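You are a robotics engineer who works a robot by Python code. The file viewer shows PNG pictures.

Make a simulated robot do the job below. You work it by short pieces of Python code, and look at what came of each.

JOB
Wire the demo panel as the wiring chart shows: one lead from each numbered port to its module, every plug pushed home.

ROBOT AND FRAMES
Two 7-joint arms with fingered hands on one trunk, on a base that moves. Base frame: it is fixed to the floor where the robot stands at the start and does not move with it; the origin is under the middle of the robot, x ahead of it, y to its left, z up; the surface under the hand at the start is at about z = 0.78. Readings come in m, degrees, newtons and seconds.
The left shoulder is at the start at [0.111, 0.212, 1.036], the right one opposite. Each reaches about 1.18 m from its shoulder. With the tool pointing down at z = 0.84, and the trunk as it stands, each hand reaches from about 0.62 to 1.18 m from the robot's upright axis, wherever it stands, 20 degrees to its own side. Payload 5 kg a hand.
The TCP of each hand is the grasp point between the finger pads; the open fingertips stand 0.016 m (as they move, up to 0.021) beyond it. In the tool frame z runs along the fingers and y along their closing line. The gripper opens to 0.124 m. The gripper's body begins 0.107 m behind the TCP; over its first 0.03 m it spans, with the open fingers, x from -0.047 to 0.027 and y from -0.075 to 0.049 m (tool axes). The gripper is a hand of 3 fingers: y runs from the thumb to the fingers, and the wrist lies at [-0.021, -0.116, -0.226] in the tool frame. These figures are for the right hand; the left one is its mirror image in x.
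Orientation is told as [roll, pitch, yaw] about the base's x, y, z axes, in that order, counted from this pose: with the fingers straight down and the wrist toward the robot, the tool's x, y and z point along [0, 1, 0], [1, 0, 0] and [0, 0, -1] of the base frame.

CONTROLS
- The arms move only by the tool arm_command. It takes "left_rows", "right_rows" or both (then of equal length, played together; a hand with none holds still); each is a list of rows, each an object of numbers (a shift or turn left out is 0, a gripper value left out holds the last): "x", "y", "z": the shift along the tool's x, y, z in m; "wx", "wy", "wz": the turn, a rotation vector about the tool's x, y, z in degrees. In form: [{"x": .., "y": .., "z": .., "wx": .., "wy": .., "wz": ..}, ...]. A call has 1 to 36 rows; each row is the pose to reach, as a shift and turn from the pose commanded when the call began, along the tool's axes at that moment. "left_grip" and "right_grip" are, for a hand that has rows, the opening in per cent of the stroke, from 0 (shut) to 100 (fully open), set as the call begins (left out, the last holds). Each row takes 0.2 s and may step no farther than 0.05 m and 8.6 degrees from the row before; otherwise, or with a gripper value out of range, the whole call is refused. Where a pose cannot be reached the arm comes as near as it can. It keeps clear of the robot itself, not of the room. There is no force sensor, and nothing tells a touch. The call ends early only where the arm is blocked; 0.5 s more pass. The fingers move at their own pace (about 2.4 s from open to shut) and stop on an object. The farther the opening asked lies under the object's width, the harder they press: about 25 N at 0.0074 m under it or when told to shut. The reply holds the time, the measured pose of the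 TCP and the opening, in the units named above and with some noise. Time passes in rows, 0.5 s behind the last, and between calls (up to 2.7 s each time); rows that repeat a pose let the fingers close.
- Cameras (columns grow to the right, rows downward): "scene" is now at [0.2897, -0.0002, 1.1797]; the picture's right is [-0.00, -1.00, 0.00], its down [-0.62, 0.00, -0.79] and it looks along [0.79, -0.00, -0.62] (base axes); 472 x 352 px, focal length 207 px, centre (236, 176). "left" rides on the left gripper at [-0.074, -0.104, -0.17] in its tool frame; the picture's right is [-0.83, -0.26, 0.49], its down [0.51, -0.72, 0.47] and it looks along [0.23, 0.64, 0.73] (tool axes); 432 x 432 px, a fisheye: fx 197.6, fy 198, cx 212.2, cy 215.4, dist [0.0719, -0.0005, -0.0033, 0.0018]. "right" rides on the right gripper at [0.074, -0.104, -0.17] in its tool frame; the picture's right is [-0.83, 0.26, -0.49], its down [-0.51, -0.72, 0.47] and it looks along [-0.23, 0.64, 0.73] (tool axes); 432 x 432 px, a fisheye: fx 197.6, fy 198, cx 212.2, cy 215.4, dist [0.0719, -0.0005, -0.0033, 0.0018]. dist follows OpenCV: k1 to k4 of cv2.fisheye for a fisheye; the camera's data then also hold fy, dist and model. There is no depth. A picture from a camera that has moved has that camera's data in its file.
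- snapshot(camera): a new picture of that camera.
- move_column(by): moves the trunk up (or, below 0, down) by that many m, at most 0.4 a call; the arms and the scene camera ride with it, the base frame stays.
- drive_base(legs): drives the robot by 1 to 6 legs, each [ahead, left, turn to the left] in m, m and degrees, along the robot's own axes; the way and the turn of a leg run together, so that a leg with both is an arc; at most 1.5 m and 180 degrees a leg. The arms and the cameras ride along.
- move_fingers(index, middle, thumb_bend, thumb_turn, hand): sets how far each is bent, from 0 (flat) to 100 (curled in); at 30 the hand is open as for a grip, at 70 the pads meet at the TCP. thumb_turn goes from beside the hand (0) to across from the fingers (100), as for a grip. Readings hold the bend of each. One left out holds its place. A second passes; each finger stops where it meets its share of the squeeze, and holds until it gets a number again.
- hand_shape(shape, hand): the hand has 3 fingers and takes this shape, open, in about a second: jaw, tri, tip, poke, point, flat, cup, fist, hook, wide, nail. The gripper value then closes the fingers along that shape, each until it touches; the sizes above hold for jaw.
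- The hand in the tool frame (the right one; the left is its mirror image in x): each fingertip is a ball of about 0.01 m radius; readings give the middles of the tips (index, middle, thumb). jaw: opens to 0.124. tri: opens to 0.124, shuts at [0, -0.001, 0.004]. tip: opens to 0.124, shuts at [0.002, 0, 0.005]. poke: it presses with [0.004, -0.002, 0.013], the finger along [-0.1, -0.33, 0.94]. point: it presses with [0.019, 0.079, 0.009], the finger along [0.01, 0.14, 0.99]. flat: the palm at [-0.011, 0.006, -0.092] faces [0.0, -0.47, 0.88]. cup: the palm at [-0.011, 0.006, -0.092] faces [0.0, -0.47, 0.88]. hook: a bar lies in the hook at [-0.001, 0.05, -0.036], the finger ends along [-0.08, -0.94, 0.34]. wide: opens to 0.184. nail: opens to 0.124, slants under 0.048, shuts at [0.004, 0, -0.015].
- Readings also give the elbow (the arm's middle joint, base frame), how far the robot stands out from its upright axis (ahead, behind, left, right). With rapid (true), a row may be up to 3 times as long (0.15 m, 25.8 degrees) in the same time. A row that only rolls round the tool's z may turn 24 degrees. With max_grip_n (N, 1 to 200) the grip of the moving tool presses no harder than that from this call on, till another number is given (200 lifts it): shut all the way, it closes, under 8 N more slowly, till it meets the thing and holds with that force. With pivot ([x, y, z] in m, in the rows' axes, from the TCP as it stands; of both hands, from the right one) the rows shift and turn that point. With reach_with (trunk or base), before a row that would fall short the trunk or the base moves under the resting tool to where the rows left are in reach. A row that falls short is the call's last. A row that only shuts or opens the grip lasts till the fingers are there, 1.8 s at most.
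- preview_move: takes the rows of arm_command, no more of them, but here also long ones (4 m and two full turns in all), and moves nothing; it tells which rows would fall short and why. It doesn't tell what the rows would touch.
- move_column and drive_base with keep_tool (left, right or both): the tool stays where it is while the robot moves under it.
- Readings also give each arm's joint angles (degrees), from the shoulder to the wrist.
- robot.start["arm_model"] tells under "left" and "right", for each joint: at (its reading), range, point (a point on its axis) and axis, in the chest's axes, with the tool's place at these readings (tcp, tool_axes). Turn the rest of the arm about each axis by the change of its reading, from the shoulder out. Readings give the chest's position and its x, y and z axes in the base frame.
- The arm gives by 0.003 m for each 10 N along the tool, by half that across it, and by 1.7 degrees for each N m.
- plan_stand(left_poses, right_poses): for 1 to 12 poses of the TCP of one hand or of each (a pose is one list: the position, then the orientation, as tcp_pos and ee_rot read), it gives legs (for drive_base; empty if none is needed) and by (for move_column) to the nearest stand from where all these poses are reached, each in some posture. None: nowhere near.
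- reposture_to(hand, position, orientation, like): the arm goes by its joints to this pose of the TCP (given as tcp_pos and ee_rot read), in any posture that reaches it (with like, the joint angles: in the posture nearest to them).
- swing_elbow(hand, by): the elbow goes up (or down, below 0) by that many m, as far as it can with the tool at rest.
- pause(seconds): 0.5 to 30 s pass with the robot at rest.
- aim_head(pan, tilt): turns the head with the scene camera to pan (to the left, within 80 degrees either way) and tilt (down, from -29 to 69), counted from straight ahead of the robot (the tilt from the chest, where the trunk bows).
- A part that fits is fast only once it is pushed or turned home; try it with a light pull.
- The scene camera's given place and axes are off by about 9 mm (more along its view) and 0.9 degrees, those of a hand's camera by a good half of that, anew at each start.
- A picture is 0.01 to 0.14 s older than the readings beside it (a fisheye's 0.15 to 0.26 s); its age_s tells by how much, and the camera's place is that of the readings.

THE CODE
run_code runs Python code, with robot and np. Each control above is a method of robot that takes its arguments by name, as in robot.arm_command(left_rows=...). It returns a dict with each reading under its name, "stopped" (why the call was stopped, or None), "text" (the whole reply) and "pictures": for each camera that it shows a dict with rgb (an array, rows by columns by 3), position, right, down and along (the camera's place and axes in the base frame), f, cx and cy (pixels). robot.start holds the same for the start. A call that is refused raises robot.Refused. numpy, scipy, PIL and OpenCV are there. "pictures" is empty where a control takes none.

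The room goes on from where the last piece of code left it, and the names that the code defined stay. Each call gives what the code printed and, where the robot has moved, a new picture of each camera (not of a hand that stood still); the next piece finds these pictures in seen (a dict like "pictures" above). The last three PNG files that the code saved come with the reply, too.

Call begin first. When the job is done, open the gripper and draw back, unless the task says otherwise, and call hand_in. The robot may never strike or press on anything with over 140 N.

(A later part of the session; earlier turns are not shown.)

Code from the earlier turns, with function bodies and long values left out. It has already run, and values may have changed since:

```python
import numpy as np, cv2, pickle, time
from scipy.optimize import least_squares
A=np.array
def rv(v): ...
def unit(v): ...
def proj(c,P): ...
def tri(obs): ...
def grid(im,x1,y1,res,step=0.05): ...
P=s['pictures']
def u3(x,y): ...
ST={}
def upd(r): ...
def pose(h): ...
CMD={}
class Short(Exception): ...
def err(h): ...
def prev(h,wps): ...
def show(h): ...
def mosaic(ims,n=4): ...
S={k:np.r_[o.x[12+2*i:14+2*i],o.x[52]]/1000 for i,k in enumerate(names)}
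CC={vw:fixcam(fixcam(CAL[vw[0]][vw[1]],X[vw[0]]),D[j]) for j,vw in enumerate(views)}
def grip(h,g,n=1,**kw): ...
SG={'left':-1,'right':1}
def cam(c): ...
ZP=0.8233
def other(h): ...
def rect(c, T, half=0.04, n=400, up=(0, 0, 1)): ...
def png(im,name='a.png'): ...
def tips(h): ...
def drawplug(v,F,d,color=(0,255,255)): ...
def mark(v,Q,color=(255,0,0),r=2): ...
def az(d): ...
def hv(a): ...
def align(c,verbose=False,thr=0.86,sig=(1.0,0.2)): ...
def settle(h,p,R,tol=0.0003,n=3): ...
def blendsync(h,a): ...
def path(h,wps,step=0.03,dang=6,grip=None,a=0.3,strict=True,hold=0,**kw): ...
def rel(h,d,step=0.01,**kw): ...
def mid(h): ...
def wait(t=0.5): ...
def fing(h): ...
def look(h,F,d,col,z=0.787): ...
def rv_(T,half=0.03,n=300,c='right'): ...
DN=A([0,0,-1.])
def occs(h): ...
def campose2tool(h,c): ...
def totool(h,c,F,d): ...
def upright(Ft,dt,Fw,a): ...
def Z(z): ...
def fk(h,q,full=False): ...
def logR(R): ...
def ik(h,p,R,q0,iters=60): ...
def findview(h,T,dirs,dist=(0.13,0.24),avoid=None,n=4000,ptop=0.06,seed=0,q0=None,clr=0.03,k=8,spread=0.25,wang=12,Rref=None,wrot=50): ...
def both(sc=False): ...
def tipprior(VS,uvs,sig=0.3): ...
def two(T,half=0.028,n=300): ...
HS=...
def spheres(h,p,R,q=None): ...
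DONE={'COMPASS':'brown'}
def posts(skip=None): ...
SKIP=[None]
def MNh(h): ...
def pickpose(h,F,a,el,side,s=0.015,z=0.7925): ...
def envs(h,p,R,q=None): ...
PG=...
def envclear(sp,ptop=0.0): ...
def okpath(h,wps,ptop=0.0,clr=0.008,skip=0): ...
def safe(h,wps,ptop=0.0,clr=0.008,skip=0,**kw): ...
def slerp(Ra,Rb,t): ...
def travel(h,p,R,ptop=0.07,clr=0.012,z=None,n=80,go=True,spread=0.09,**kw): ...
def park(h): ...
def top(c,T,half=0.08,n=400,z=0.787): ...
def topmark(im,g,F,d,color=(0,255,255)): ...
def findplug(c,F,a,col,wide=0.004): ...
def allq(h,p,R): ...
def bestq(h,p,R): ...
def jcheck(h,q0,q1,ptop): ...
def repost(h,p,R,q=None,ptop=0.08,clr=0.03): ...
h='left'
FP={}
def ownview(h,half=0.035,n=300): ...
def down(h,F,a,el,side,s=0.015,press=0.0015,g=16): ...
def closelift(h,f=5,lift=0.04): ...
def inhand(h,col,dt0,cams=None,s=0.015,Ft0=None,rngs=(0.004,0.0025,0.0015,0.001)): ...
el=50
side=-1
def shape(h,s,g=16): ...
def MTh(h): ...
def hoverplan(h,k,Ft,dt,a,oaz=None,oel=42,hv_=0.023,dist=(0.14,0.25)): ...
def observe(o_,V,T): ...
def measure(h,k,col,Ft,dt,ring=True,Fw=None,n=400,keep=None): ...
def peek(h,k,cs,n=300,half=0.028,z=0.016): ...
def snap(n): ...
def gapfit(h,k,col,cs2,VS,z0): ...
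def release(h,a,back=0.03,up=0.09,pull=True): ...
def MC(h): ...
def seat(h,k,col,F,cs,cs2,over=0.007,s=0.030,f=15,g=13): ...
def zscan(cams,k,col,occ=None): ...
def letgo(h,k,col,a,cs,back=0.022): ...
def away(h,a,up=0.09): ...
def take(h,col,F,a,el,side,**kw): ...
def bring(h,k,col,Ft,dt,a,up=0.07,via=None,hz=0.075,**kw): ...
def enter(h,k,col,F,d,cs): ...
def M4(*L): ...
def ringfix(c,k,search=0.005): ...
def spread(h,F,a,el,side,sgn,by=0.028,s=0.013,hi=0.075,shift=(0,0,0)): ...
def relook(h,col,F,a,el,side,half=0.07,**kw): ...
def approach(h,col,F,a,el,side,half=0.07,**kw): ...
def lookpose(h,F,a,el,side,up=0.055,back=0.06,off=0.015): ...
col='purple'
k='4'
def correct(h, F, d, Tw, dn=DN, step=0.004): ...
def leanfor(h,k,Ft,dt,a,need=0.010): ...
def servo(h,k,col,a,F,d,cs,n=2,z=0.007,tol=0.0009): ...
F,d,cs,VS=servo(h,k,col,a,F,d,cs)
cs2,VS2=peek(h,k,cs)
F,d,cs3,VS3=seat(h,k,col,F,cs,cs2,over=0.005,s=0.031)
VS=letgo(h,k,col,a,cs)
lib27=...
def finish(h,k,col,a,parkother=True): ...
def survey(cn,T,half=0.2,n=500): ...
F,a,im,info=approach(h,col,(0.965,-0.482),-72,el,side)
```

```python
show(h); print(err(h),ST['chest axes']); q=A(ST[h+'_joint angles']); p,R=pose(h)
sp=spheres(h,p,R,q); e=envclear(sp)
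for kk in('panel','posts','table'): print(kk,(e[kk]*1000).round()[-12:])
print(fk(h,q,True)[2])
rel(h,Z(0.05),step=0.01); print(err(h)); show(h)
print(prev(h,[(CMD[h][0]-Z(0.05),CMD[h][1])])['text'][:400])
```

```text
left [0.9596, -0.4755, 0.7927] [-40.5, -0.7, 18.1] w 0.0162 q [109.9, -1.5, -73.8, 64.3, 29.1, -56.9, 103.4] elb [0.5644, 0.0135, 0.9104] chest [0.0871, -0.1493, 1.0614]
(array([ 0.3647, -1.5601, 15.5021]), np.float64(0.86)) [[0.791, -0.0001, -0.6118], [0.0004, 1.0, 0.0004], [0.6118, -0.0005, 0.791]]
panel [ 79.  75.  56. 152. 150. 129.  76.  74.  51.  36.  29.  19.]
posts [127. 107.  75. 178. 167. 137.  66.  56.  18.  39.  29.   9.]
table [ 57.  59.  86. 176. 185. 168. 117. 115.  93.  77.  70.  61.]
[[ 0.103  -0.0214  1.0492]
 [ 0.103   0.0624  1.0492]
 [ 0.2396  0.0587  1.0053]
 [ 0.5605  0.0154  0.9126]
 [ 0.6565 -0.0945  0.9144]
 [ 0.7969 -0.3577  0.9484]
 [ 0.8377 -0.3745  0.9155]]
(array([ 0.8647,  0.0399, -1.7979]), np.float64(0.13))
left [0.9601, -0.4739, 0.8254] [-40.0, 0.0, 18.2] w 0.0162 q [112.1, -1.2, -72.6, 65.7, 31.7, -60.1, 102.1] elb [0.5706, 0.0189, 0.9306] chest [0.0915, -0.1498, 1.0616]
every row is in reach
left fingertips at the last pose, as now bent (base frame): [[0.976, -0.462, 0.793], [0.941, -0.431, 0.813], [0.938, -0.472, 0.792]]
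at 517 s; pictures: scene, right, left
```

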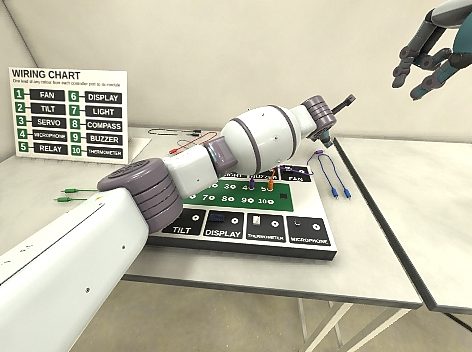

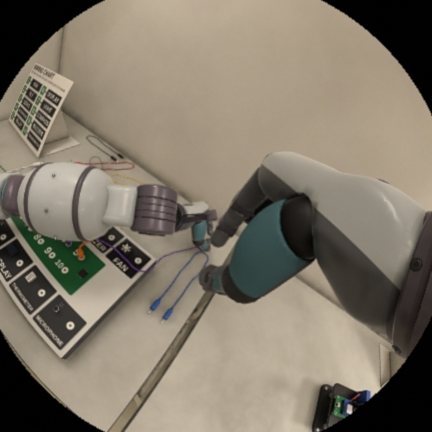

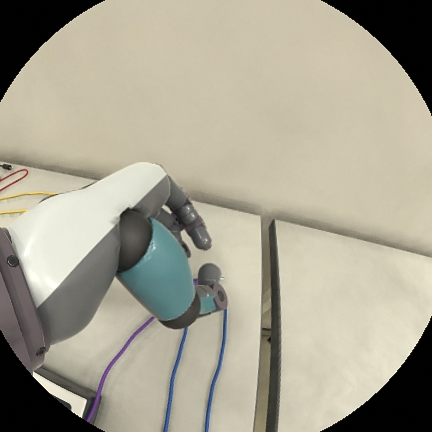

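```python
lib28=r'''
def spheres(h,p,R,q=None):
    s=HS.copy(); s[:,0]*=SG[h]; out=np.c_[s[:,:3]@R.T+p,s[:,3]]
    if q is not None:
        pts=fk(h,q,True)[2]; e=pts[3]; w=out[-1,:3]
        out=np.r_[out,[np.r_[w+(e-w)*t,r] for t,r in((0.18,0.058),(0.33,0.073),(0.48,0.073),(0.75,0.07),(1,0.09))]]
    return out
def armclear(h,p,R,ptop=0.036):
    q,e=ik(h,p,R,ST[h+'_joint angles'],40); d=envclear(spheres(h,p,R,q)[-5:],ptop)
    return min(x.min() for x in d.values())
def elbowup(h,p,R,need=0.03):
    for i in range(3):
        c=armclear(h,p,R)
        if c>=need: return c
        z0=ST[h+'_elbow'][2]; r=upd(robot.swing_elbow(hand=h,by=float(min(0.15,max(0.04,(need-c)*2+0.02))))); print('elbow %.3f -> %.3f (clear was %.3f)'%(z0,ST[h+'_elbow'][2],c),r['stopped'])
    c=armclear(h,p,R)
    if c<0.008: raise Short('arm too low %.3f'%c)
    return c
def down(h,F,a,el,side,s=0.016,press=0.0015,g=16):
    p,R=pickpose(h,F,a,el,side,s); elbowup(h,p,R)
    path(h,[(p+Z(0.035),R)],step=0.015,grip=g,max_grip_n=200); elbowup(h,p,R,0.02); path(h,[(p+Z(0.012),R)],step=0.01)
    if err(h)[0][2]>5: rel(h,Z(0.03)); raise Short('blocked on the way down')
    blendsync(h,0.4); path(h,[(p-Z(press),R)],step=0.004,a=0,hold=1)
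    print('down',err(h)[0].round(1),fing(h),tips(h)[[0,2],2],'elbow z',ST[h+'_elbow'][2])
'''
open('lib28.py','w').write(lib28); exec(lib28)
p,R=pickpose(h,F,a,el,side,0.016); print(elbowup(h,p,R,0.04)); show(h); print(err(h))
wait(0.6); cr=align(cam(snap('right'))); cs_=align(snap('scene')); print(cr['al'],cs_['al'])
VS=[rect(cs_,S[kk]+Z(0.015),0.04,300) for kk in('COMPASS','4','5')]+[rect(cr,S['4']+Z(0.015),0.05,300)]
for v in VS:
    for kk in DONE: drawplug(v,S[kk]+Z(0.001),DN)
M4(VS)
```

```text
elbow 0.931 -> 1.076 (clear was -0.043) None
0.04124372758269151
left [0.9601, -0.4736, 0.8253] [-39.9, -0.1, 18.3] w 0.0162 q [132.8, -1.0, -106.5, 65.9, 52.3, -45.2, 122.9] elb [0.5847, 0.0208, 1.0762] chest [0.0926, -0.1501, 1.0602]
(array([ 0.8647,  0.3399, -1.8979]), np.float64(0.27))
(68, 0.07, array([ 0.13, -0.39,  0.96,  0.11, -0.09, -0.05])) (92, 0.07, array([-3.57, -3.52,  4.15, -0.26,  0.86,  0.02]))
at 519 s; pictures: scene, a.png
```

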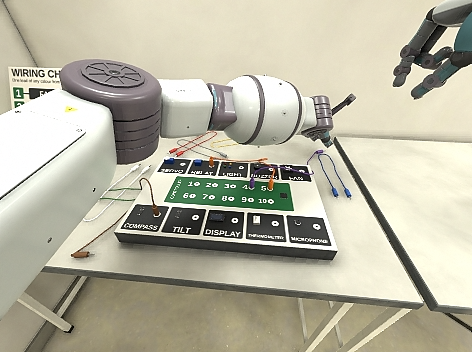

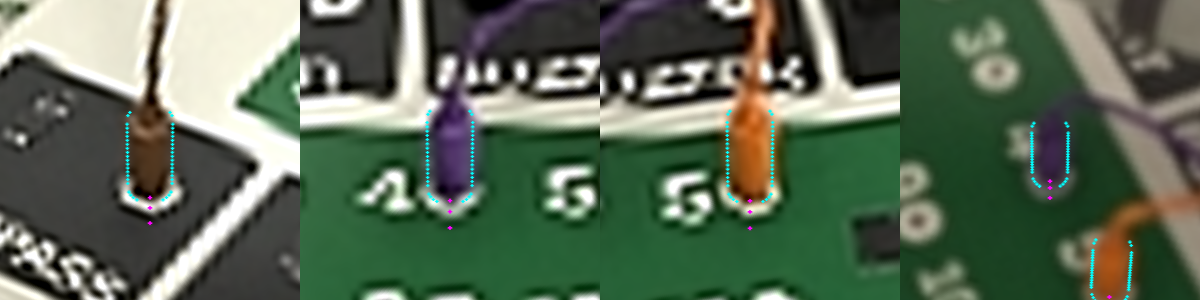

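```python
down(h,F,a,el,side,s=0.016,g=14); v0=ownview(h)
ok=closelift(h); print(ok)
dt0=A([side*np.sin(np.radians(el+2)),0,np.cos(np.radians(el+2))])
if ok: Ft,dt,v=inhand(h,col,dt0)
else: v=ownview(h)
png(mosaic([v0['rgb'],v['rgb']],2))
```

```text
down [-1.2  0.1  0.6] w 17.0 I [ -5.9  19.2 -14.7] T [ -4.4 -19.9 -15.3] [0.7928 0.7924] elbow z 1.0461
shut [-1.1  0.   0.6] w 4.4 I [ -5.9  10.8 -13.8] T [ -3.1 -14.8 -16.6] [0.7921 0.7925]
lift w 4.4 I [ -5.9  10.8 -13.8] T [ -2.6 -14.8 -15.7]
True
inhand [-11.4  -1.7  -1.2] [-0.776 -0.076  0.625] ang 51.3 s 14.0 [(19, 20, 0.17)]
at 527 s; pictures: scene, left, a.png
```

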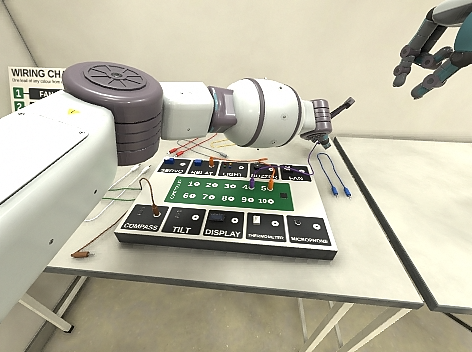

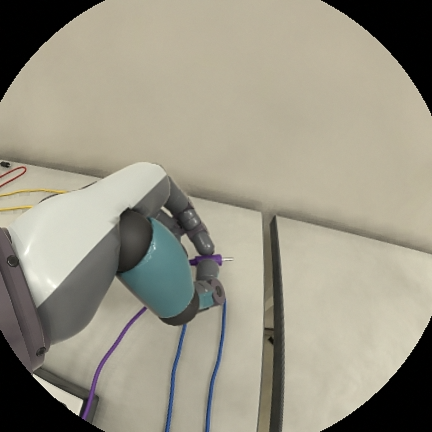

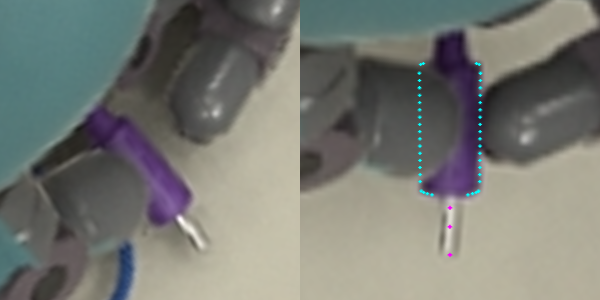

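```python
lib29=r'''
def held(h):
    t=A(ST[h+'_fingertips']); return np.linalg.norm(t[0]-t[2])>0.0225
def bring(h,k,col,Ft,dt,a,up=0.07,via=None,hz=0.075,**kw):
    p,R,V=hoverplan(h,k,Ft,dt,a,**kw)
    if not V: raise Short('no observer pose')
    if up: rel(h,Z(up),step=0.015)
    for w in (via or []): travel(h,w[0],pose(h)[1] if w[1] is None else (R if isinstance(w[1],str) else w[1]),ptop=0.05,step=0.02)
    travel(h,p+Z(hz),R,ptop=0.05,step=0.02)
    if not held(h): raise Short('plug lost')
    Ft,dt,v=inhand(h,col,dt,Ft0=Ft); t,dn=leanfor(h,k,Ft,dt,a)
    p,R=upright(Ft,dt,S[k]+Z(0.023),a); Q=rv(np.cross(Z(1),hv(a))*t); T=S[k]+Z(0.009); p=T+Q@(p-T); R=Q@R
    elbowup(h,p-Z(0.015),R,0.02)
    safe(h,[(p+Z(0.025),R)],step=0.015,clr=0.003)
    observe(other(h),V,S[k]); path(h,[(p,R)],step=0.008)
    return measure(h,k,col,Ft,dt,n=300)
'''
open('lib29.py','w').write(lib29); exec(lib29)
k='MICROPHONE'; a=-55
F,d,cs,VS=bring(h,k,col,Ft,dt,a,up=0.09,via=[(A([0.76,-0.44,0.92]),None)]); png(mosaic([v['rgb'] for v in VS],2))
```

```text
home clearance {'table': 37, 'wall': 479, 'panel': 1, 'chart': 280, 'posts': 2, 'toy': 435} q [107.  33. -73. 121.  95. -42. -80.]
inhand [-11.3  -0.9  -1.2] [-0.785 -0.022  0.619] ang 51.7 s 14.6 [(23, 23, 0.22)]
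observer az -115 el 45 d 0.179
F [ 1.3  1.5 22.2] tip [1.2 4.  8.4] d [-0.013  0.185 -0.983] [(21, 21, 0.17), (27, 30, 0.24)] [(20, (0.97, 0.0, 0.0)), (18, (0.95, 0.2, 0.0))]
at 544 s; pictures: scene, right, left, a.png
```

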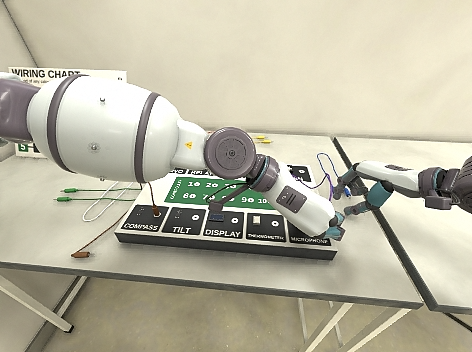

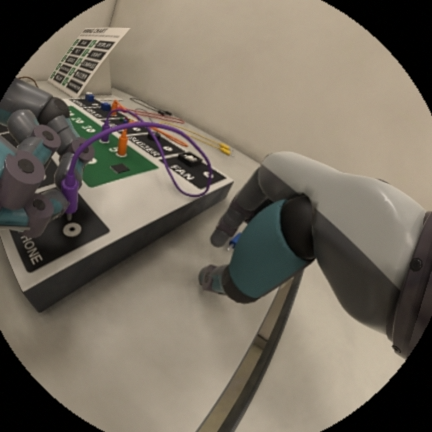

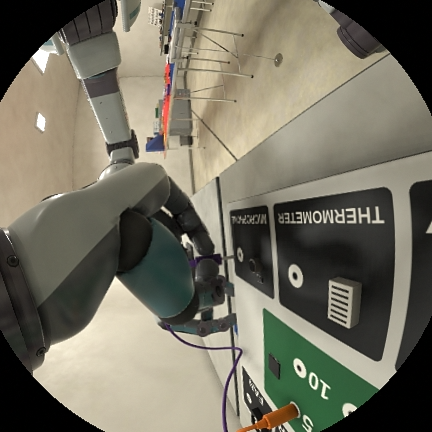

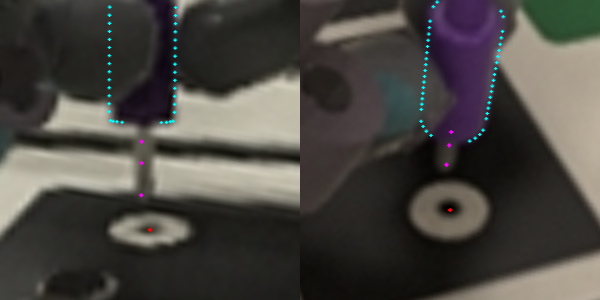

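```python
lib30=r'''
def plug(h,k,col,a,F,d,cs):
    global cs_,cs2_,F_
    F,d,cs,VS=servo(h,k,col,a,F,d,cs); cs_=cs
    if np.linalg.norm((F+d*0.014-S[k])[:2])>0.002: M4(VS); raise Short('not centred')
    F,d,cs2,VS2=enter(h,k,col,F,d,cs)
    if 0.009<F[2]-ZP<0.0125:
        dv=S[k]-F; dv[2]=0; rel(h,dv*0.5,step=0.002); rel(h,Z(-0.003),step=0.0015)
        cs2,VS2=peek(h,k,cs); F,d=gapfit(h,k,col,cs2,VS2,(0.006,0.008,0.011))
    cs2_=cs2; F_=F
    if F[2]-ZP>0.0102: M4(VS,VS2); raise Short('pin not in')
    F,d,cs3,VS3=seat(h,k,col,F,cs,cs2,over=0.005,s=0.031)
    VS=letgo(h,k,col,a,cs); M4(VS2,VS)
'''
open('lib30.py','w').write(lib30); exec(lib30)
plug(h,k,col,a,F,d,cs)
```

```text
in-hand 61.2 lean 3
F [ 0.6 -0.8 21.3] tip [-0.  -0.6  7.3] d [-0.047  0.011 -0.999] [(20, 20, 0.19), (29, 31, 0.27)] [(0, (0.96, 1.8, 0.2)), (18, (0.93, 0.2, 0.0))]
gap [0.7 0.1 8.4] [ 0.001  0.055 -0.999] 18.2 [(17, 17, 0.27), (33, 33, 0.28)]
w 2.8 I [ -5.7  12.3 -14. ] T [ -3.2 -15.1 -15.4]
regrip w 2.8 I [ -5.9   8.3 -16.3] T [ -2.  -11.4 -16.2] [ 0.0037 -0.0068  0.0175]
pushed [-0.7 -1.1  7.5] w 1.1 I [ -8.5   8.6 -15.7] T [ -2.  -11.4 -16.2]
gap [-0.6 -1.8 -1.8] [ 0.047  0.111 -0.993] 17.0 [(38, 38, 0.16), (27, 29, 0.35)]
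final gap [0.7, 1.3]
at 564 s; pictures: scene, left, a.png
```

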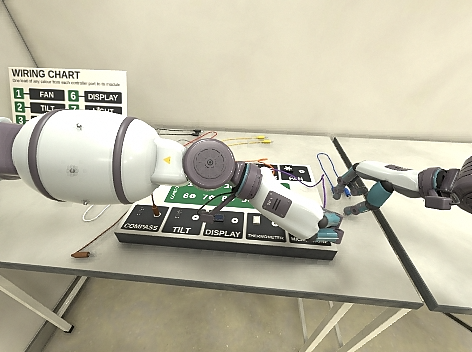

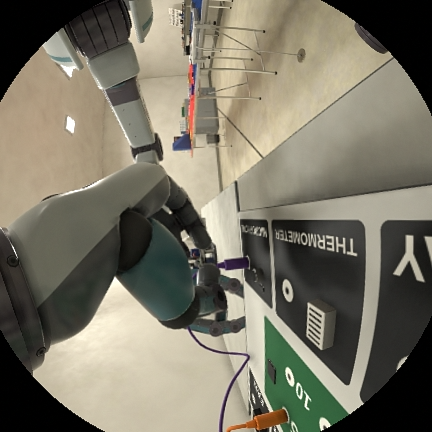

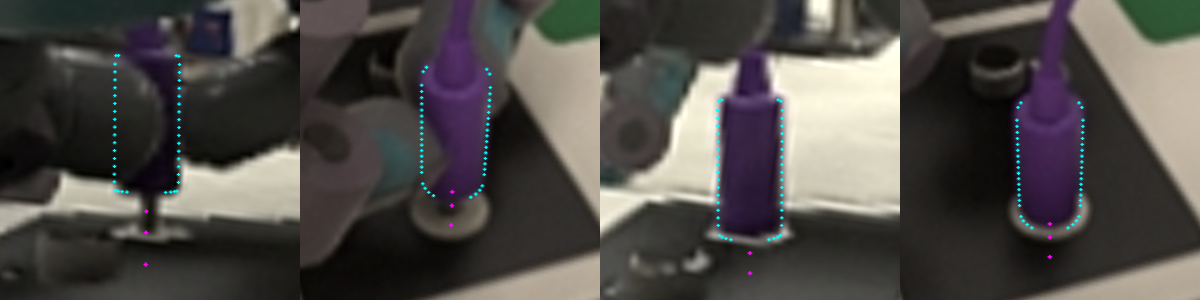

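```python
finish(h,k,col,a)
col='gray'
F,a,im,info=approach(h,col,(0.923,-0.121),-133,el,side,half=0.1)
print(envs(h,*pickpose(h,F,a,el,side))); png(im)
```

```text
Traceback (most recent call last):
  File "code72", line 4, in <module>
    F,a,im,info=approach(h,col,(0.923,-0.121),-133,el,side,half=0.1)
                ~~~~~~~~^^^^^^^^^^^^^^^^^^^^^^^^^^^^^^^^^^^^^^^^^^^^
Short: {'ik': 0.0, 'arm': 0.486, 'jm': 23.821, 'table': 0.055, 'wall': 0.056, 'panel': 0.094, 'chart': -0.001, 'posts': 0.111, 'toy': 0.684, 'q': array([ 132.,   17., -122.,   33.,   -8.,   68.,  146.])}
at 576 s; pictures: scene, right, left
```

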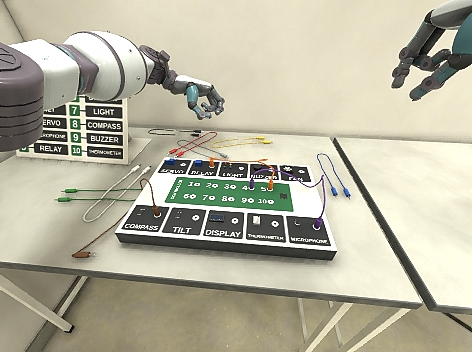

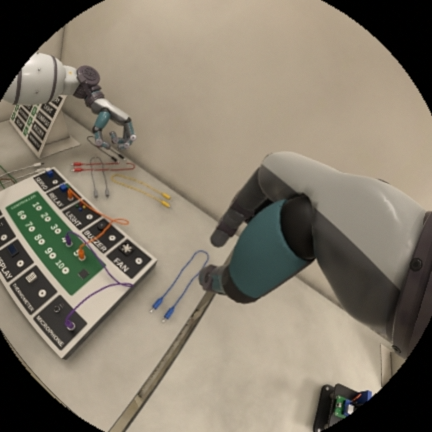

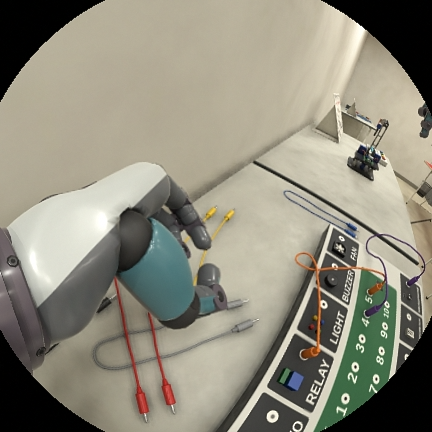

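```python
wait(0.6); c=cam(snap(h)); ca=align(c); print(ca['al'],ca['position']-c['position'])
im,g=top(c,(0.93,-0.08),0.1,400)
for i,(x,y,a_) in enumerate(PG['gray']):
    F,d,info=findplug(c,(x,y),a_,col); print(F,round(az(d),1),info); topmark(im,g,F,d); FP[col,i]=(F,az(d))
    p,R=pickpose(h,F,az(d),el,side); q,e=ik(h,p,R,ST['left_joint angles']); print(envs(h,p,R,q))
png(grid(im,*g))
c0=P['left']; 
print('chart top right',tri([(CC[('left',0)],u3(583,289)),(CC[('right',0)],u3(310,109))]),'bottom right',tri([(CC[('left',0)],u3(757,598)),(CC[('right',0)],u3(160,395))]))
```

```text
(79, 0.04, array([ 1.25,  1.87, -1.93,  0.21, -0.14, -0.08])) [-0.0024  0.0017  0.0003]
[ 0.9249 -0.1219  0.787 ] -133.8 [(33, 33, 0.09)]
{'table': 1, 'wall': 102, 'panel': 43, 'chart': 20, 'posts': 73, 'toy': 649}
[ 0.896  -0.1012  0.787 ] -127.0 [(41, 41, 0.12)]
{'table': 1, 'wall': 138, 'panel': 8, 'chart': 22, 'posts': 37, 'toy': 676}
chart top right (array([1.0263, 0.195 , 1.043 ]), [0.47, 0.43]) bottom right (array([0.8781, 0.215 , 0.7852]), [0.81, 0.75])
at 577 s; pictures: scene, a.png
```

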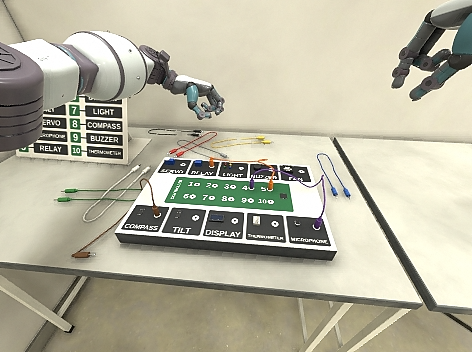

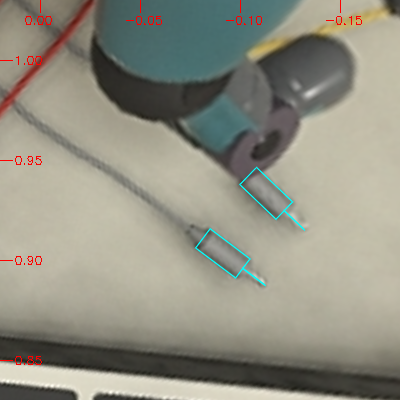

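```python
lib31=r'''
_env1=envclear
def envclear(sp,ptop=0.0):
    d=_env1(sp,ptop); P=sp[:,:3]
    t=np.c_[-(P[:,0]-0.875)*0.867+(P[:,2]-0.785)*0.498,0.188-P[:,1],P[:,2]-1.05,0.87-P[:,0]]
    d['chart']=t.max(1)-sp[:,3]; return d
'''
open('lib31.py','w').write(lib31); exec(lib31)
F,a=FP[col,1]
p,R=pickpose(h,F,a,el,side); print(elbowup(h,p,R))
spread(h,F,a,el,side,+1,hi=0.10,shift=(0.02,-0.02,0))
F,a,im,info=relook(h,col,F,a,el,side); png(im)
```

```text
0.062155394041373636
spread [ 1.3 -1.5 -0. ] [0.7944 0.7943]
Traceback (most recent call last):
  File "code74", line 13, in <module>
    F,a,im,info=relook(h,col,F,a,el,side); png(im)
                ~~~~~~^^^^^^^^^^^^^^^^^^^
Short: {'ik': 0.0, 'arm': 0.463, 'jm': 17.881, 'table': 0.055, 'wall': 0.094, 'panel': 0.06, 'chart': -0.004, 'posts': 0.077, 'toy': 0.676, 'q': array([ 140.,   28., -125.,   55.,   -8.,   54.,  150.])}
at 593 s; pictures: scene, left
```

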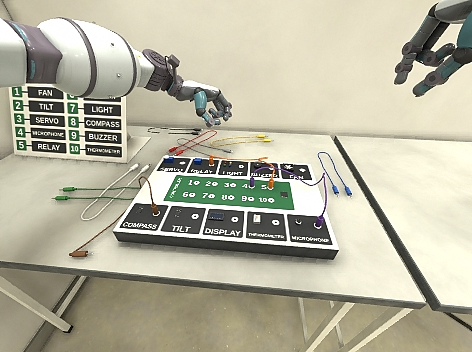

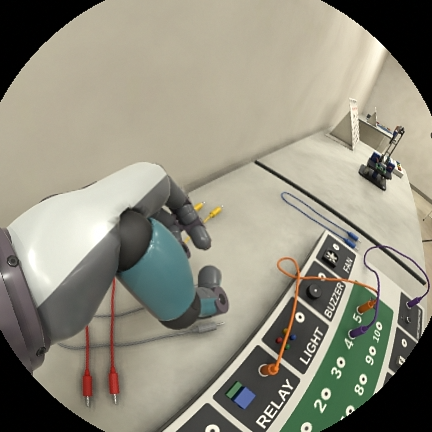

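```python
F,a,im,info=relook(h,col,F,a,el,side,back=0.0,off=0.04,up=0.065)
assert info[0][0]>30
Ft,dt,ims=take(h,col,F,a,el,side); M4([im],ims)
```

```text
gray [ 0.8926 -0.0985  0.787 ] -120.8 [(32, 32, 0.26)]
down [ 0.1  0.1 -0.1] w 20.0 I [ -5.7  19.7 -14.2] T [ -3.  -20.8 -16.6] [0.7917 0.7917] elbow z 1.1155
shut [ 0.1 -0.1 -0.1] w 5.3 I [ -6.   10.8 -14.6] T [ -2.9 -14.6 -16.6] [0.7922 0.7917]
lift w 5.3 I [ -6.   10.8 -14.6] T [ -2.9 -14.6 -16.6]
inhand [-11.7  -2.2  -3.2] [-0.748 -0.078  0.659] ang 48.8 s 13.7 [(19, 19, 0.22)]
at 603 s; pictures: scene, left, a.png
```

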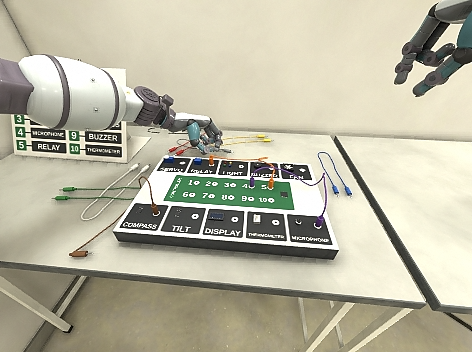

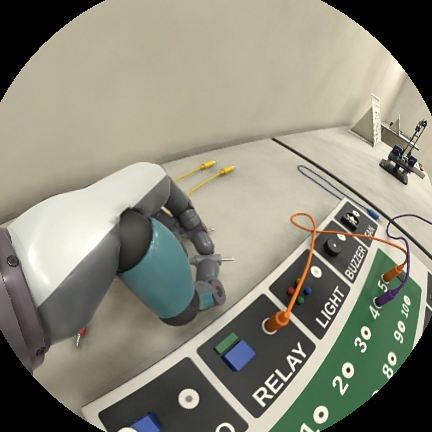

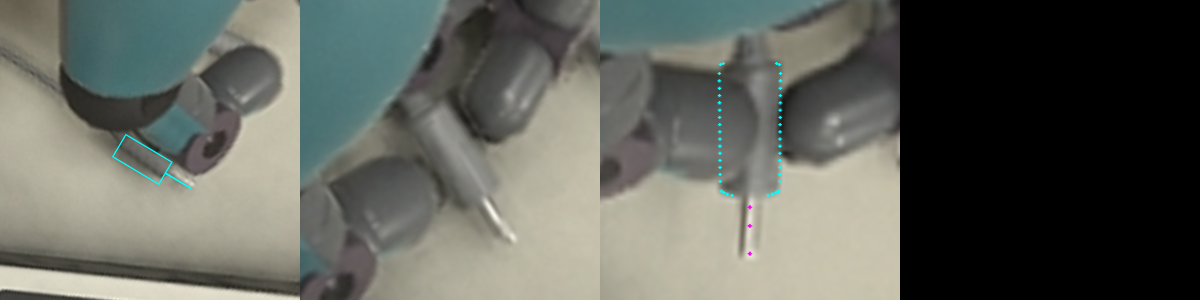

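```python
k='3'; a=-54
F,d,cs,VS=bring(h,k,col,Ft,dt,a,up=0.09,via=[(A([0.80,-0.10,0.93]),None)]); png(mosaic([v['rgb'] for v in VS],2))
```

```text
home clearance {'table': 42, 'wall': 361, 'panel': 0, 'chart': 181, 'posts': 17, 'toy': 618} q [128.  49. -93. 106. -39.  45.  58.]
inhand [-18.3  -8.5 -14.9] [-0.767  0.031  0.641] ang 50.2 s 11.6 [(20, 20, 0.4)]
observer az -91 el 37 d 0.196
F [ 7.8 -2.  24.7] tip [12.4 -2.  11.5] d [ 0.331  0.003 -0.944] [(10, 10, 0.32), (7, 8, 0.3)] [(68, (0.93, 0.4, 0.0)), (32, (0.51, 3.0, 0.0))]
at 621 s; pictures: scene, right, left, a.png
```

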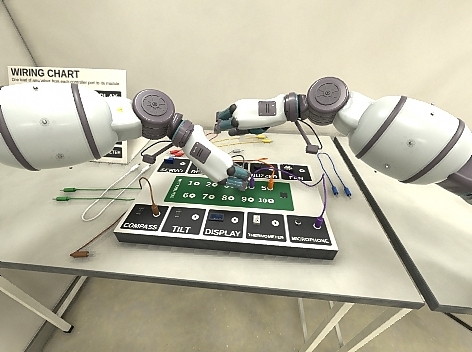

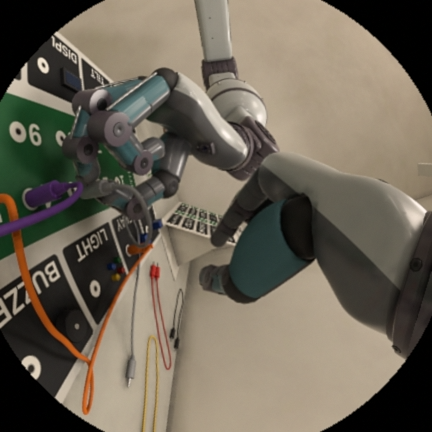

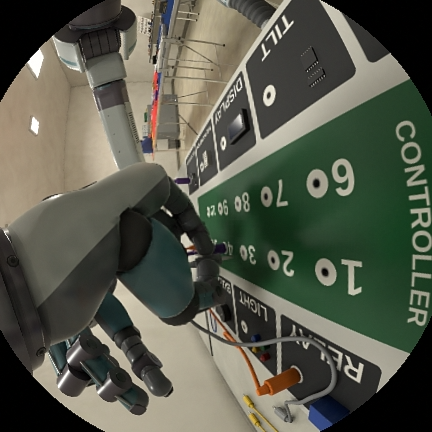

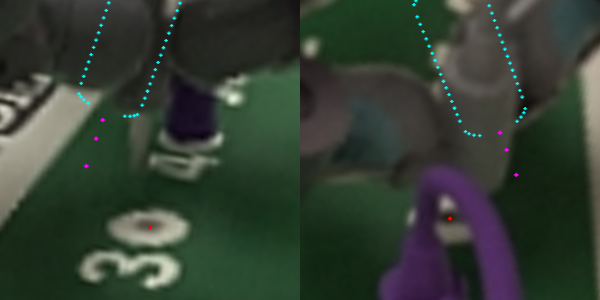

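```python
lib32=r'''
def enh(im,g=0.6):
    x=im.astype(np.float32); lo,hi=np.percentile(x,[0.5,97]); return (np.clip((x-lo)/(hi-lo),0,1)**g*255).astype(np.uint8)
def views(h,k,half=0.032,n=480,z=0.022):
    wait(0.6); cs=[cam(snap(h)),align(cam(snap(other(h))))]; ca=align(cs[0])
    if ca['al'][0]>=12: cs[0]=ca
    cs=[ringfix(c,k) for c in cs]; print([(c.get('al',[0])[0],c.get('rf')) for c in cs])
    VS=[rect(c,S[k]+Z(z),half,n) for c in cs]
    for v in VS:
        v['rgb']=enh(v['rgb']); mark(v,S[k],r=1.5)
        for t in range(0,n,50): cv2.line(v['rgb'],(t,0),(t,5),(255,255,0),1); cv2.line(v['rgb'],(0,t),(5,t),(255,255,0),1)
    return cs,VS
def manual(VS,k,tipuv,axuv,fuv=None):
    """tipuv: pin tip in each view; axuv: any point on the axis near the top; fuv: centre of the front face"""
    def un(x): return S[k]+x[:3]/1000,unit([x[3],x[4],-1])
    def res(x):
        F,d=un(x); o=[]
        for i,v in enumerate(VS):
            s_=v['f']/np.linalg.norm(F-v['position'])/1000; a_,b_=proj(v,A([F+d*0.014,F-d*0.025])); n=unit([-(b_-a_)[1],(b_-a_)[0]])
            if tipuv[i] is not None: o+=list((a_-A(tipuv[i]))/s_/A([0.3,0.7]))
            if axuv[i] is not None: o.append((A(axuv[i])-a_)@n/s_/0.4)
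            if fuv and fuv[i] is not None: o+=list((proj(v,F)-A(fuv[i]))/s_/A([0.3,0.6]))
        return A(o+[x[3]/0.15,x[4]/0.15])
    o=least_squares(res,[0,0,20,0,0]); F,d=un(o.x); print('manual F',((F-S[k])*1000).round(1),'tip',((F+d*0.014-S[k])*1000).round(1),'d',d.round(3),o.fun.round(1)); return F,d
def reobserve(h,k,oaz,oel=42,dist=(0.14,0.22),**kw):
    o_=other(h); p,R=pose(h); q=ST[h+'_joint angles']; av=np.r_[spheres(h,p-Z(0.02),R,q),spheres(h,p+Z(0.02),R,q)]
    V=findview(o_,S[k]+Z(0.012),hv(oaz)+Z(np.tan(np.radians(oel))),avoid=av,ptop=0.07,dist=dist,wrot=150,k=12,n=6000,clr=0.025,spread=0.1,wang=5,**kw)
    return observe(o_,V,S[k])
'''
open('lib32.py','w').write(lib32); exec(lib32)
reobserve(h,k,-116,38)
cs,VS=views(h,k); png(mosaic([v['rgb'] for v in VS],2))
```

```text
observer az -115 el 42 d 0.207
[(68, (0.94, 0.4, 0.0)), (20, (0.62, -0.2, 0.4))]
at 624 s; pictures: scene, right, a.png
```

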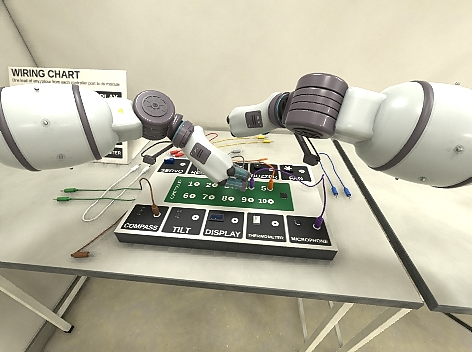

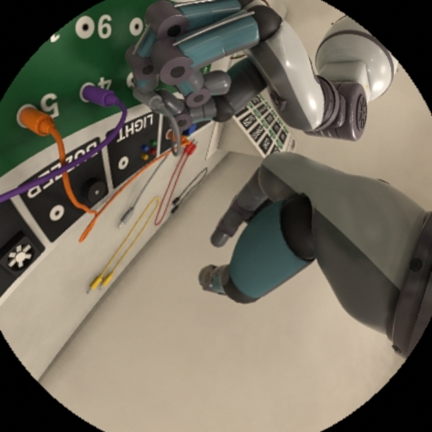

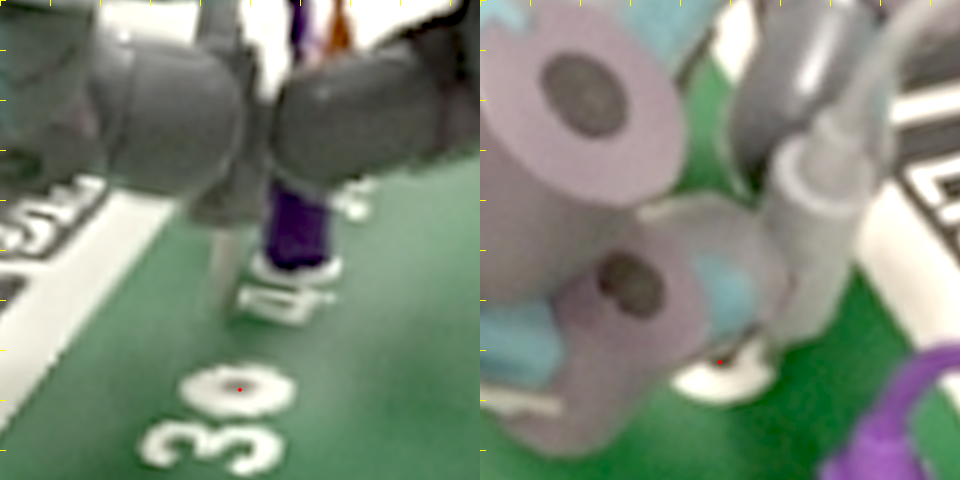

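```python
F,d=manual(VS,k,[(225,325),None],[(217,30),(341,172)],[(227,213),(316,316)])
Ft,dt=totool(h,cs[0],F,d); t,dn=leanfor(h,k,Ft,dt,a); print(Ft,dt,t)
correct(h,F,d,S[k]+Z(0.008),dn)
reobserve(h,k,-102,36)
cs,VS=views(h,k); pt,Rt=campose2tool(h,cs[0]); F,d=pt+Rt@Ft,Rt@dt; print((F+d*0.014-S[k])*1000,d)
for v in VS: drawplug(v,F,d)
png(mosaic([v['rgb'] for v in VS],2))
```

```text
manual F [  3.6 -15.2  19.3] tip [  3.1 -13.4   5.4] d [-0.037  0.124 -0.992] [ 1.  -2.  -0.7 -1.3  2.  -0.1  0.1 -0.5 -0.2  0.8]
[-0.0122 -0.0011 -0.0015] [-0.8395 -0.0124  0.5432] 0
observer az -96 el 41 d 0.193
[(61, (0.94, 0.2, 0.0)), (37, (0.89, -0.2, -0.2))]
[ 0.4278 -0.7953  7.6737] [ 0.0036  0.0003 -1.    ]
at 628 s; pictures: scene, right, left, a.png
```

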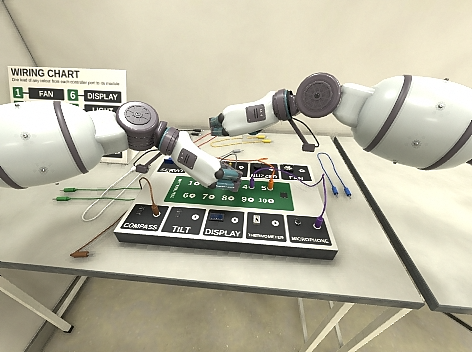

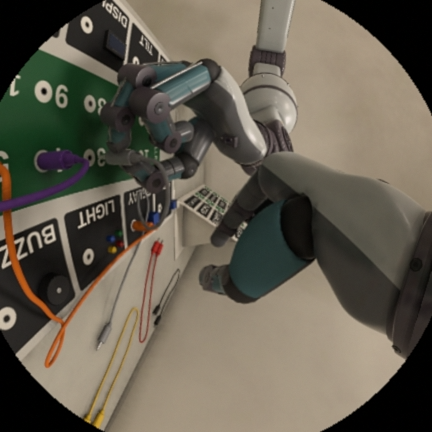

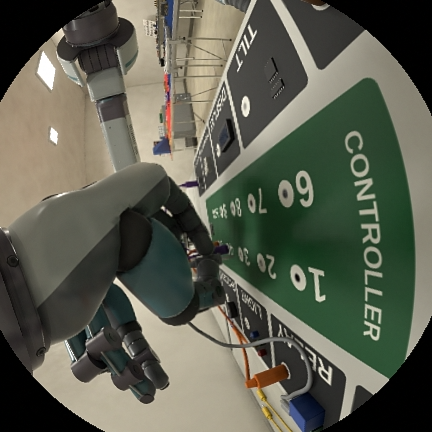

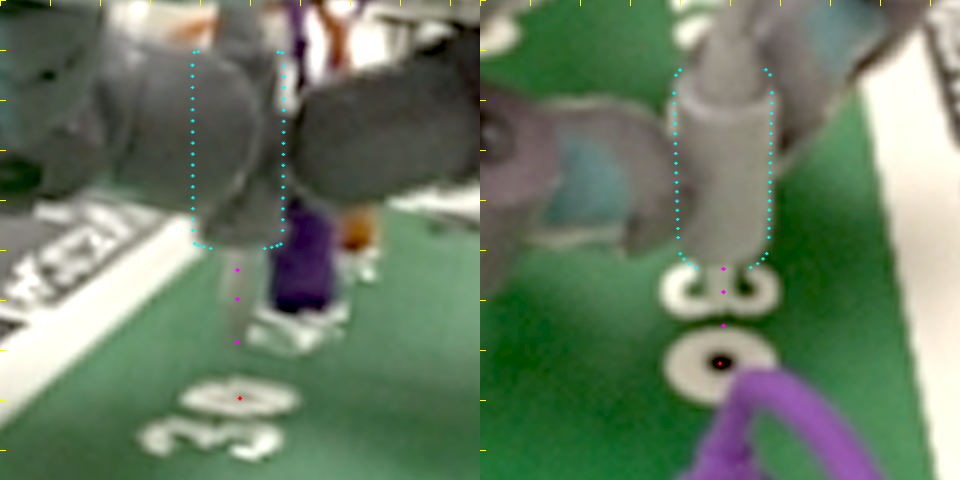

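```python
lib33=r'''
def enter_m(h,k,F,d,cs,dxy=(0,0),n=360):
    rel(h,A([dxy[0],dxy[1],0])-Z(F[2]-ZP-0.016),step=0.003); rel(h,-Z(0.0045),step=0.0015); grip(h,0,max_grip_n=10); rel(h,-Z(0.0055),step=0.0015)
    cs2,VS=peek(h,k,cs,n=n,z=0.02); print(fing(h))
    for v in VS: v['rgb']=enh(v['rgb']); drawplug(v,S[k]+Z(0.007),DN)
    png(mosaic([v['rgb'] for v in VS],2)); return cs2
def seat_m(h,k,col,a,gap,cs,cs2,n=300):
    seat(h,k,col,S[k]+Z(gap),cs,cs2,over=0.005,s=0.031)
    rel(h,Z(0.009),step=0.003); grip(h,14,max_grip_n=200); rel(h,-hv(a)*0.022+Z(0.012),step=0.006)
    cs4,VS=peek(h,k,cs,n=n)
    for v in VS: v['rgb']=enh(v['rgb']); drawplug(v,S[k]+Z(0.0008),DN)
    png(mosaic([v['rgb'] for v in VS],2))
'''
open('lib33.py','w').write(lib33); exec(lib33)
cs2=enter_m(h,k,F,d,cs)
```

```text
w 2.9 I [ -6.3  10.1 -13.2] T [ -2.  -14.8 -15.7]
at 632 s; pictures: scene, left, a.png
```

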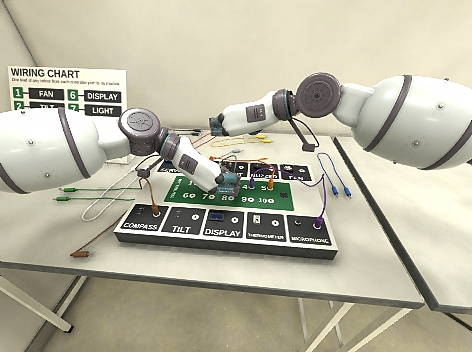

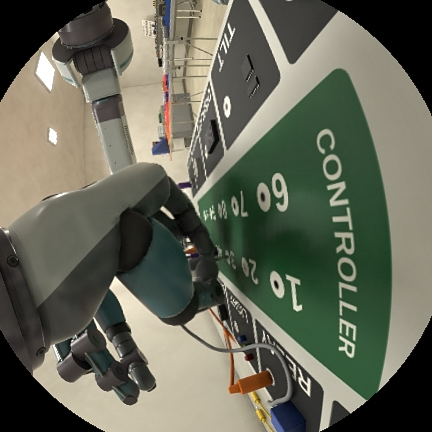

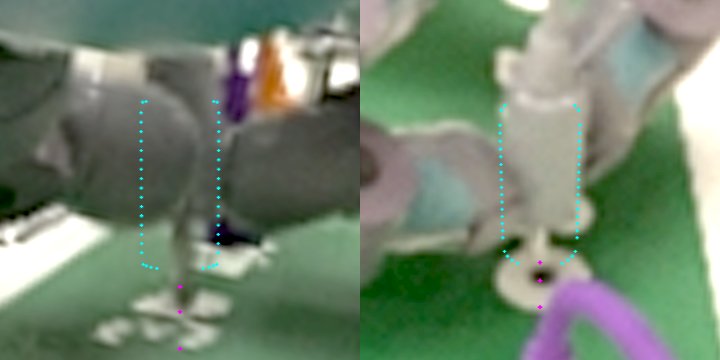

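```python
rel(h,Z(0.004),step=0.002); rel(h,A([0,-0.003,0]),step=0.002)
cs,VS=views(h,k,half=0.026,n=450,z=0.019); png(mosaic([v['rgb'] for v in VS],2))
```

```text
[(48, (0.93, 0.0, 0.0)), (38, (0.75, 0.0, 0.0))]
at 634 s; pictures: scene, left, a.png
```

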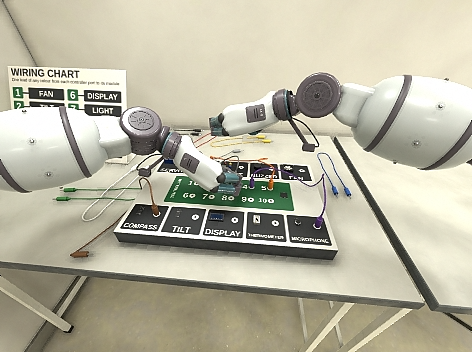

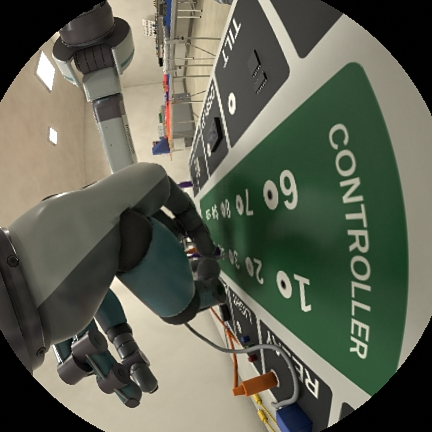

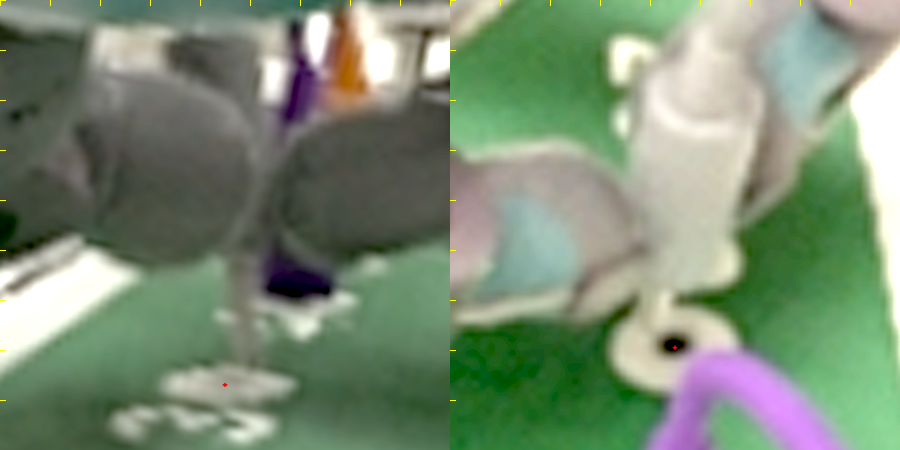

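```python
F,d=manual(VS,k,[(250,369),(205,326)],[(213,40),(258,92)])
Ft,dt=totool(h,cs[0],F,d); print(Ft,dt,np.degrees(np.arccos(dt[2])))
try: t,dn=leanfor(h,k,Ft,dt,a); print(t)
except Short as e: print(e)
for t in(0,4,8,12):
    p,R=upright(Ft,dt,S[k]+Z(0.009),a); Q=rv(np.cross(Z(1),hv(a))*t); p=S[k]+Q@(p-S[k]); R=Q@R
    e=envclear(spheres(h,p,R)); print(t,'panel',(e['panel']*1000).round()[[0,2,6,8,9,18,19,20,21,22,24]],'posts',e['posts'].min().round(3))
```

```text
manual F [-0.9 -2.3 16.1] tip [-2.7  0.5  2.5] d [-0.128  0.201 -0.971] [-1.1 -0.6  0.2 -1.1  0.9  0.2 -0.9  1.4]
[-0.0085 -0.0012 -0.0064] [-0.9453 -0.0157  0.3259] 70.97836393642889
no room for the camera 0.002
0 panel [  5.   5.   6.  11.   1.  20.  25.  42. -21.  14.  57.] posts 0.028
4 panel [ 6.  5.  7. 12.  3. 26. 32. 52. -8. 28. 70.] posts 0.027
8 panel [ 6.  6.  7. 13.  4. 31. 39. 61.  5. 42. 83.] posts 0.026
12 panel [ 6.  6.  7. 13.  5. 36. 46. 70. 18. 55. 96.] posts 0.024
at 634 s; pictures: none, as the robot has not moved
```

```python
rel(h,A([0.0027,-0.0005,0]),step=0.002)
cs,VS=views(h,k,half=0.022,n=300,z=0.014); ims=[v['rgb'] for v in VS]
rel(h,Z(-0.004),step=0.0015)
cs,VS=views(h,k,half=0.022,n=300,z=0.014); M4(ims,VS)
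```

```text
[(46, (0.92, 0.0, 0.0)), (39, (0.75, 0.0, 0.0))]
[(41, (0.83, 0.2, 0.0)), (40, (0.44, 0.6, 1.2))]
at 637 s; pictures: scene, left, a.png
```

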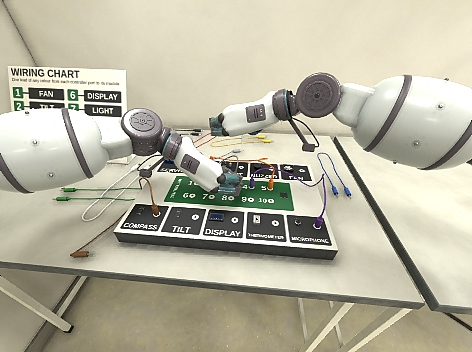

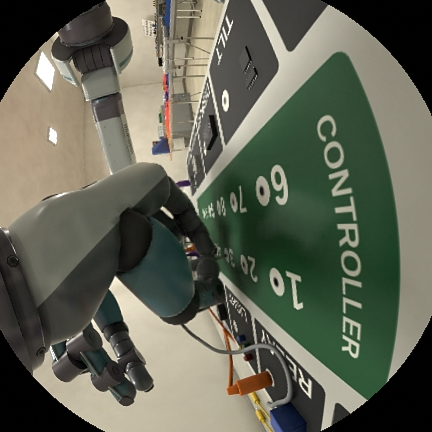

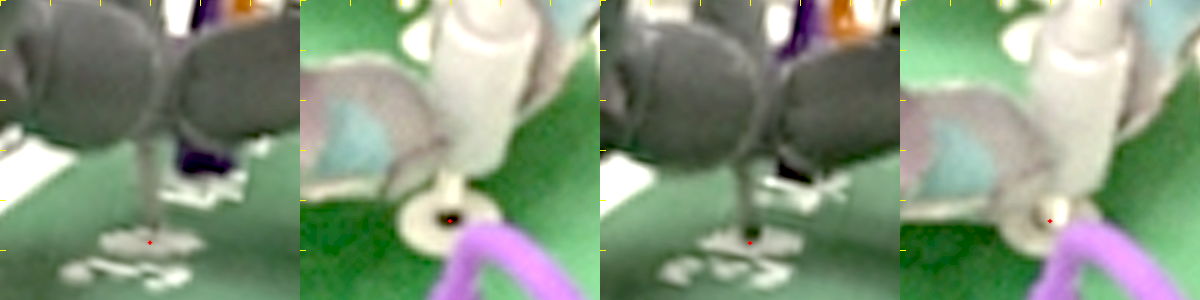

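```python
rel(h,hv(123)*0.0035+Z(-0.0015),step=0.0015); rel(h,hv(123)*0.0007+Z(-0.0035),step=0.0015); print(err(h),fing(h))
cs2,VS=peek(h,k,cs,n=360,z=0.02)
for v in VS: v['rgb']=enh(v['rgb']); drawplug(v,S[k]+Z(0.007),DN)
png(mosaic([v['rgb'] for v in VS],2))
```

```text
(array([-0.0806, -2.005 ,  1.2322]), np.float64(0.23)) w 2.5 I [ -6.2  10.5 -13.5] T [ -2.9 -14.3 -16.2]
at 639 s; pictures: scene, left, a.png
```

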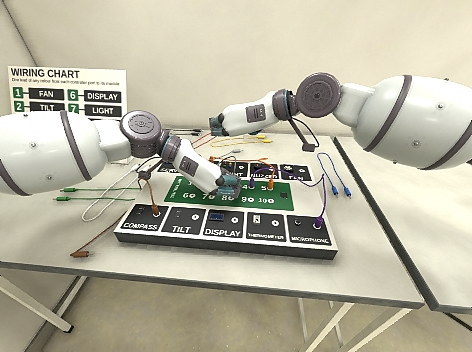

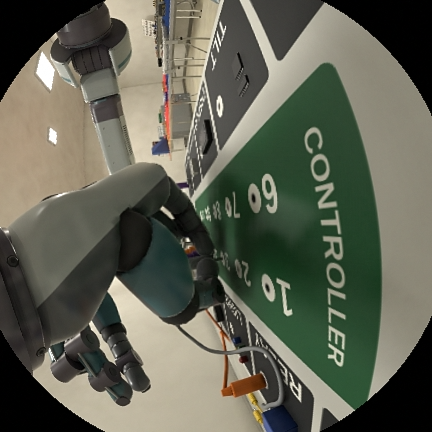

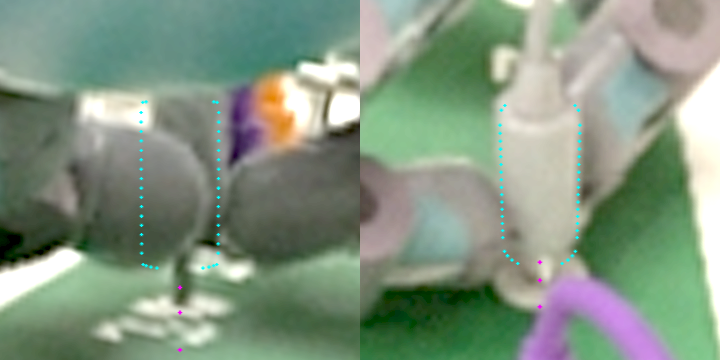

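```python
seat_m(h,k,col,a,0.0098,cs,cs2)
```

```text
regrip w 2.4 I [ -5.7   9.2 -14.8] T [ -3.5 -14.2 -16.1] [ 0.0046 -0.0046  0.0244]
pushed [-2.5 -0.1  4.7] w 2.1 I [ -6.6  10.1 -15.2] T [ -1.1 -14.6 -16.3]
gap [-0.5  0.  -0.7] [-0.012  0.018 -1.   ] 4.4 [(5, 5, 0.13), (0, 0, None)]
at 652 s; pictures: scene, left, a.png
```

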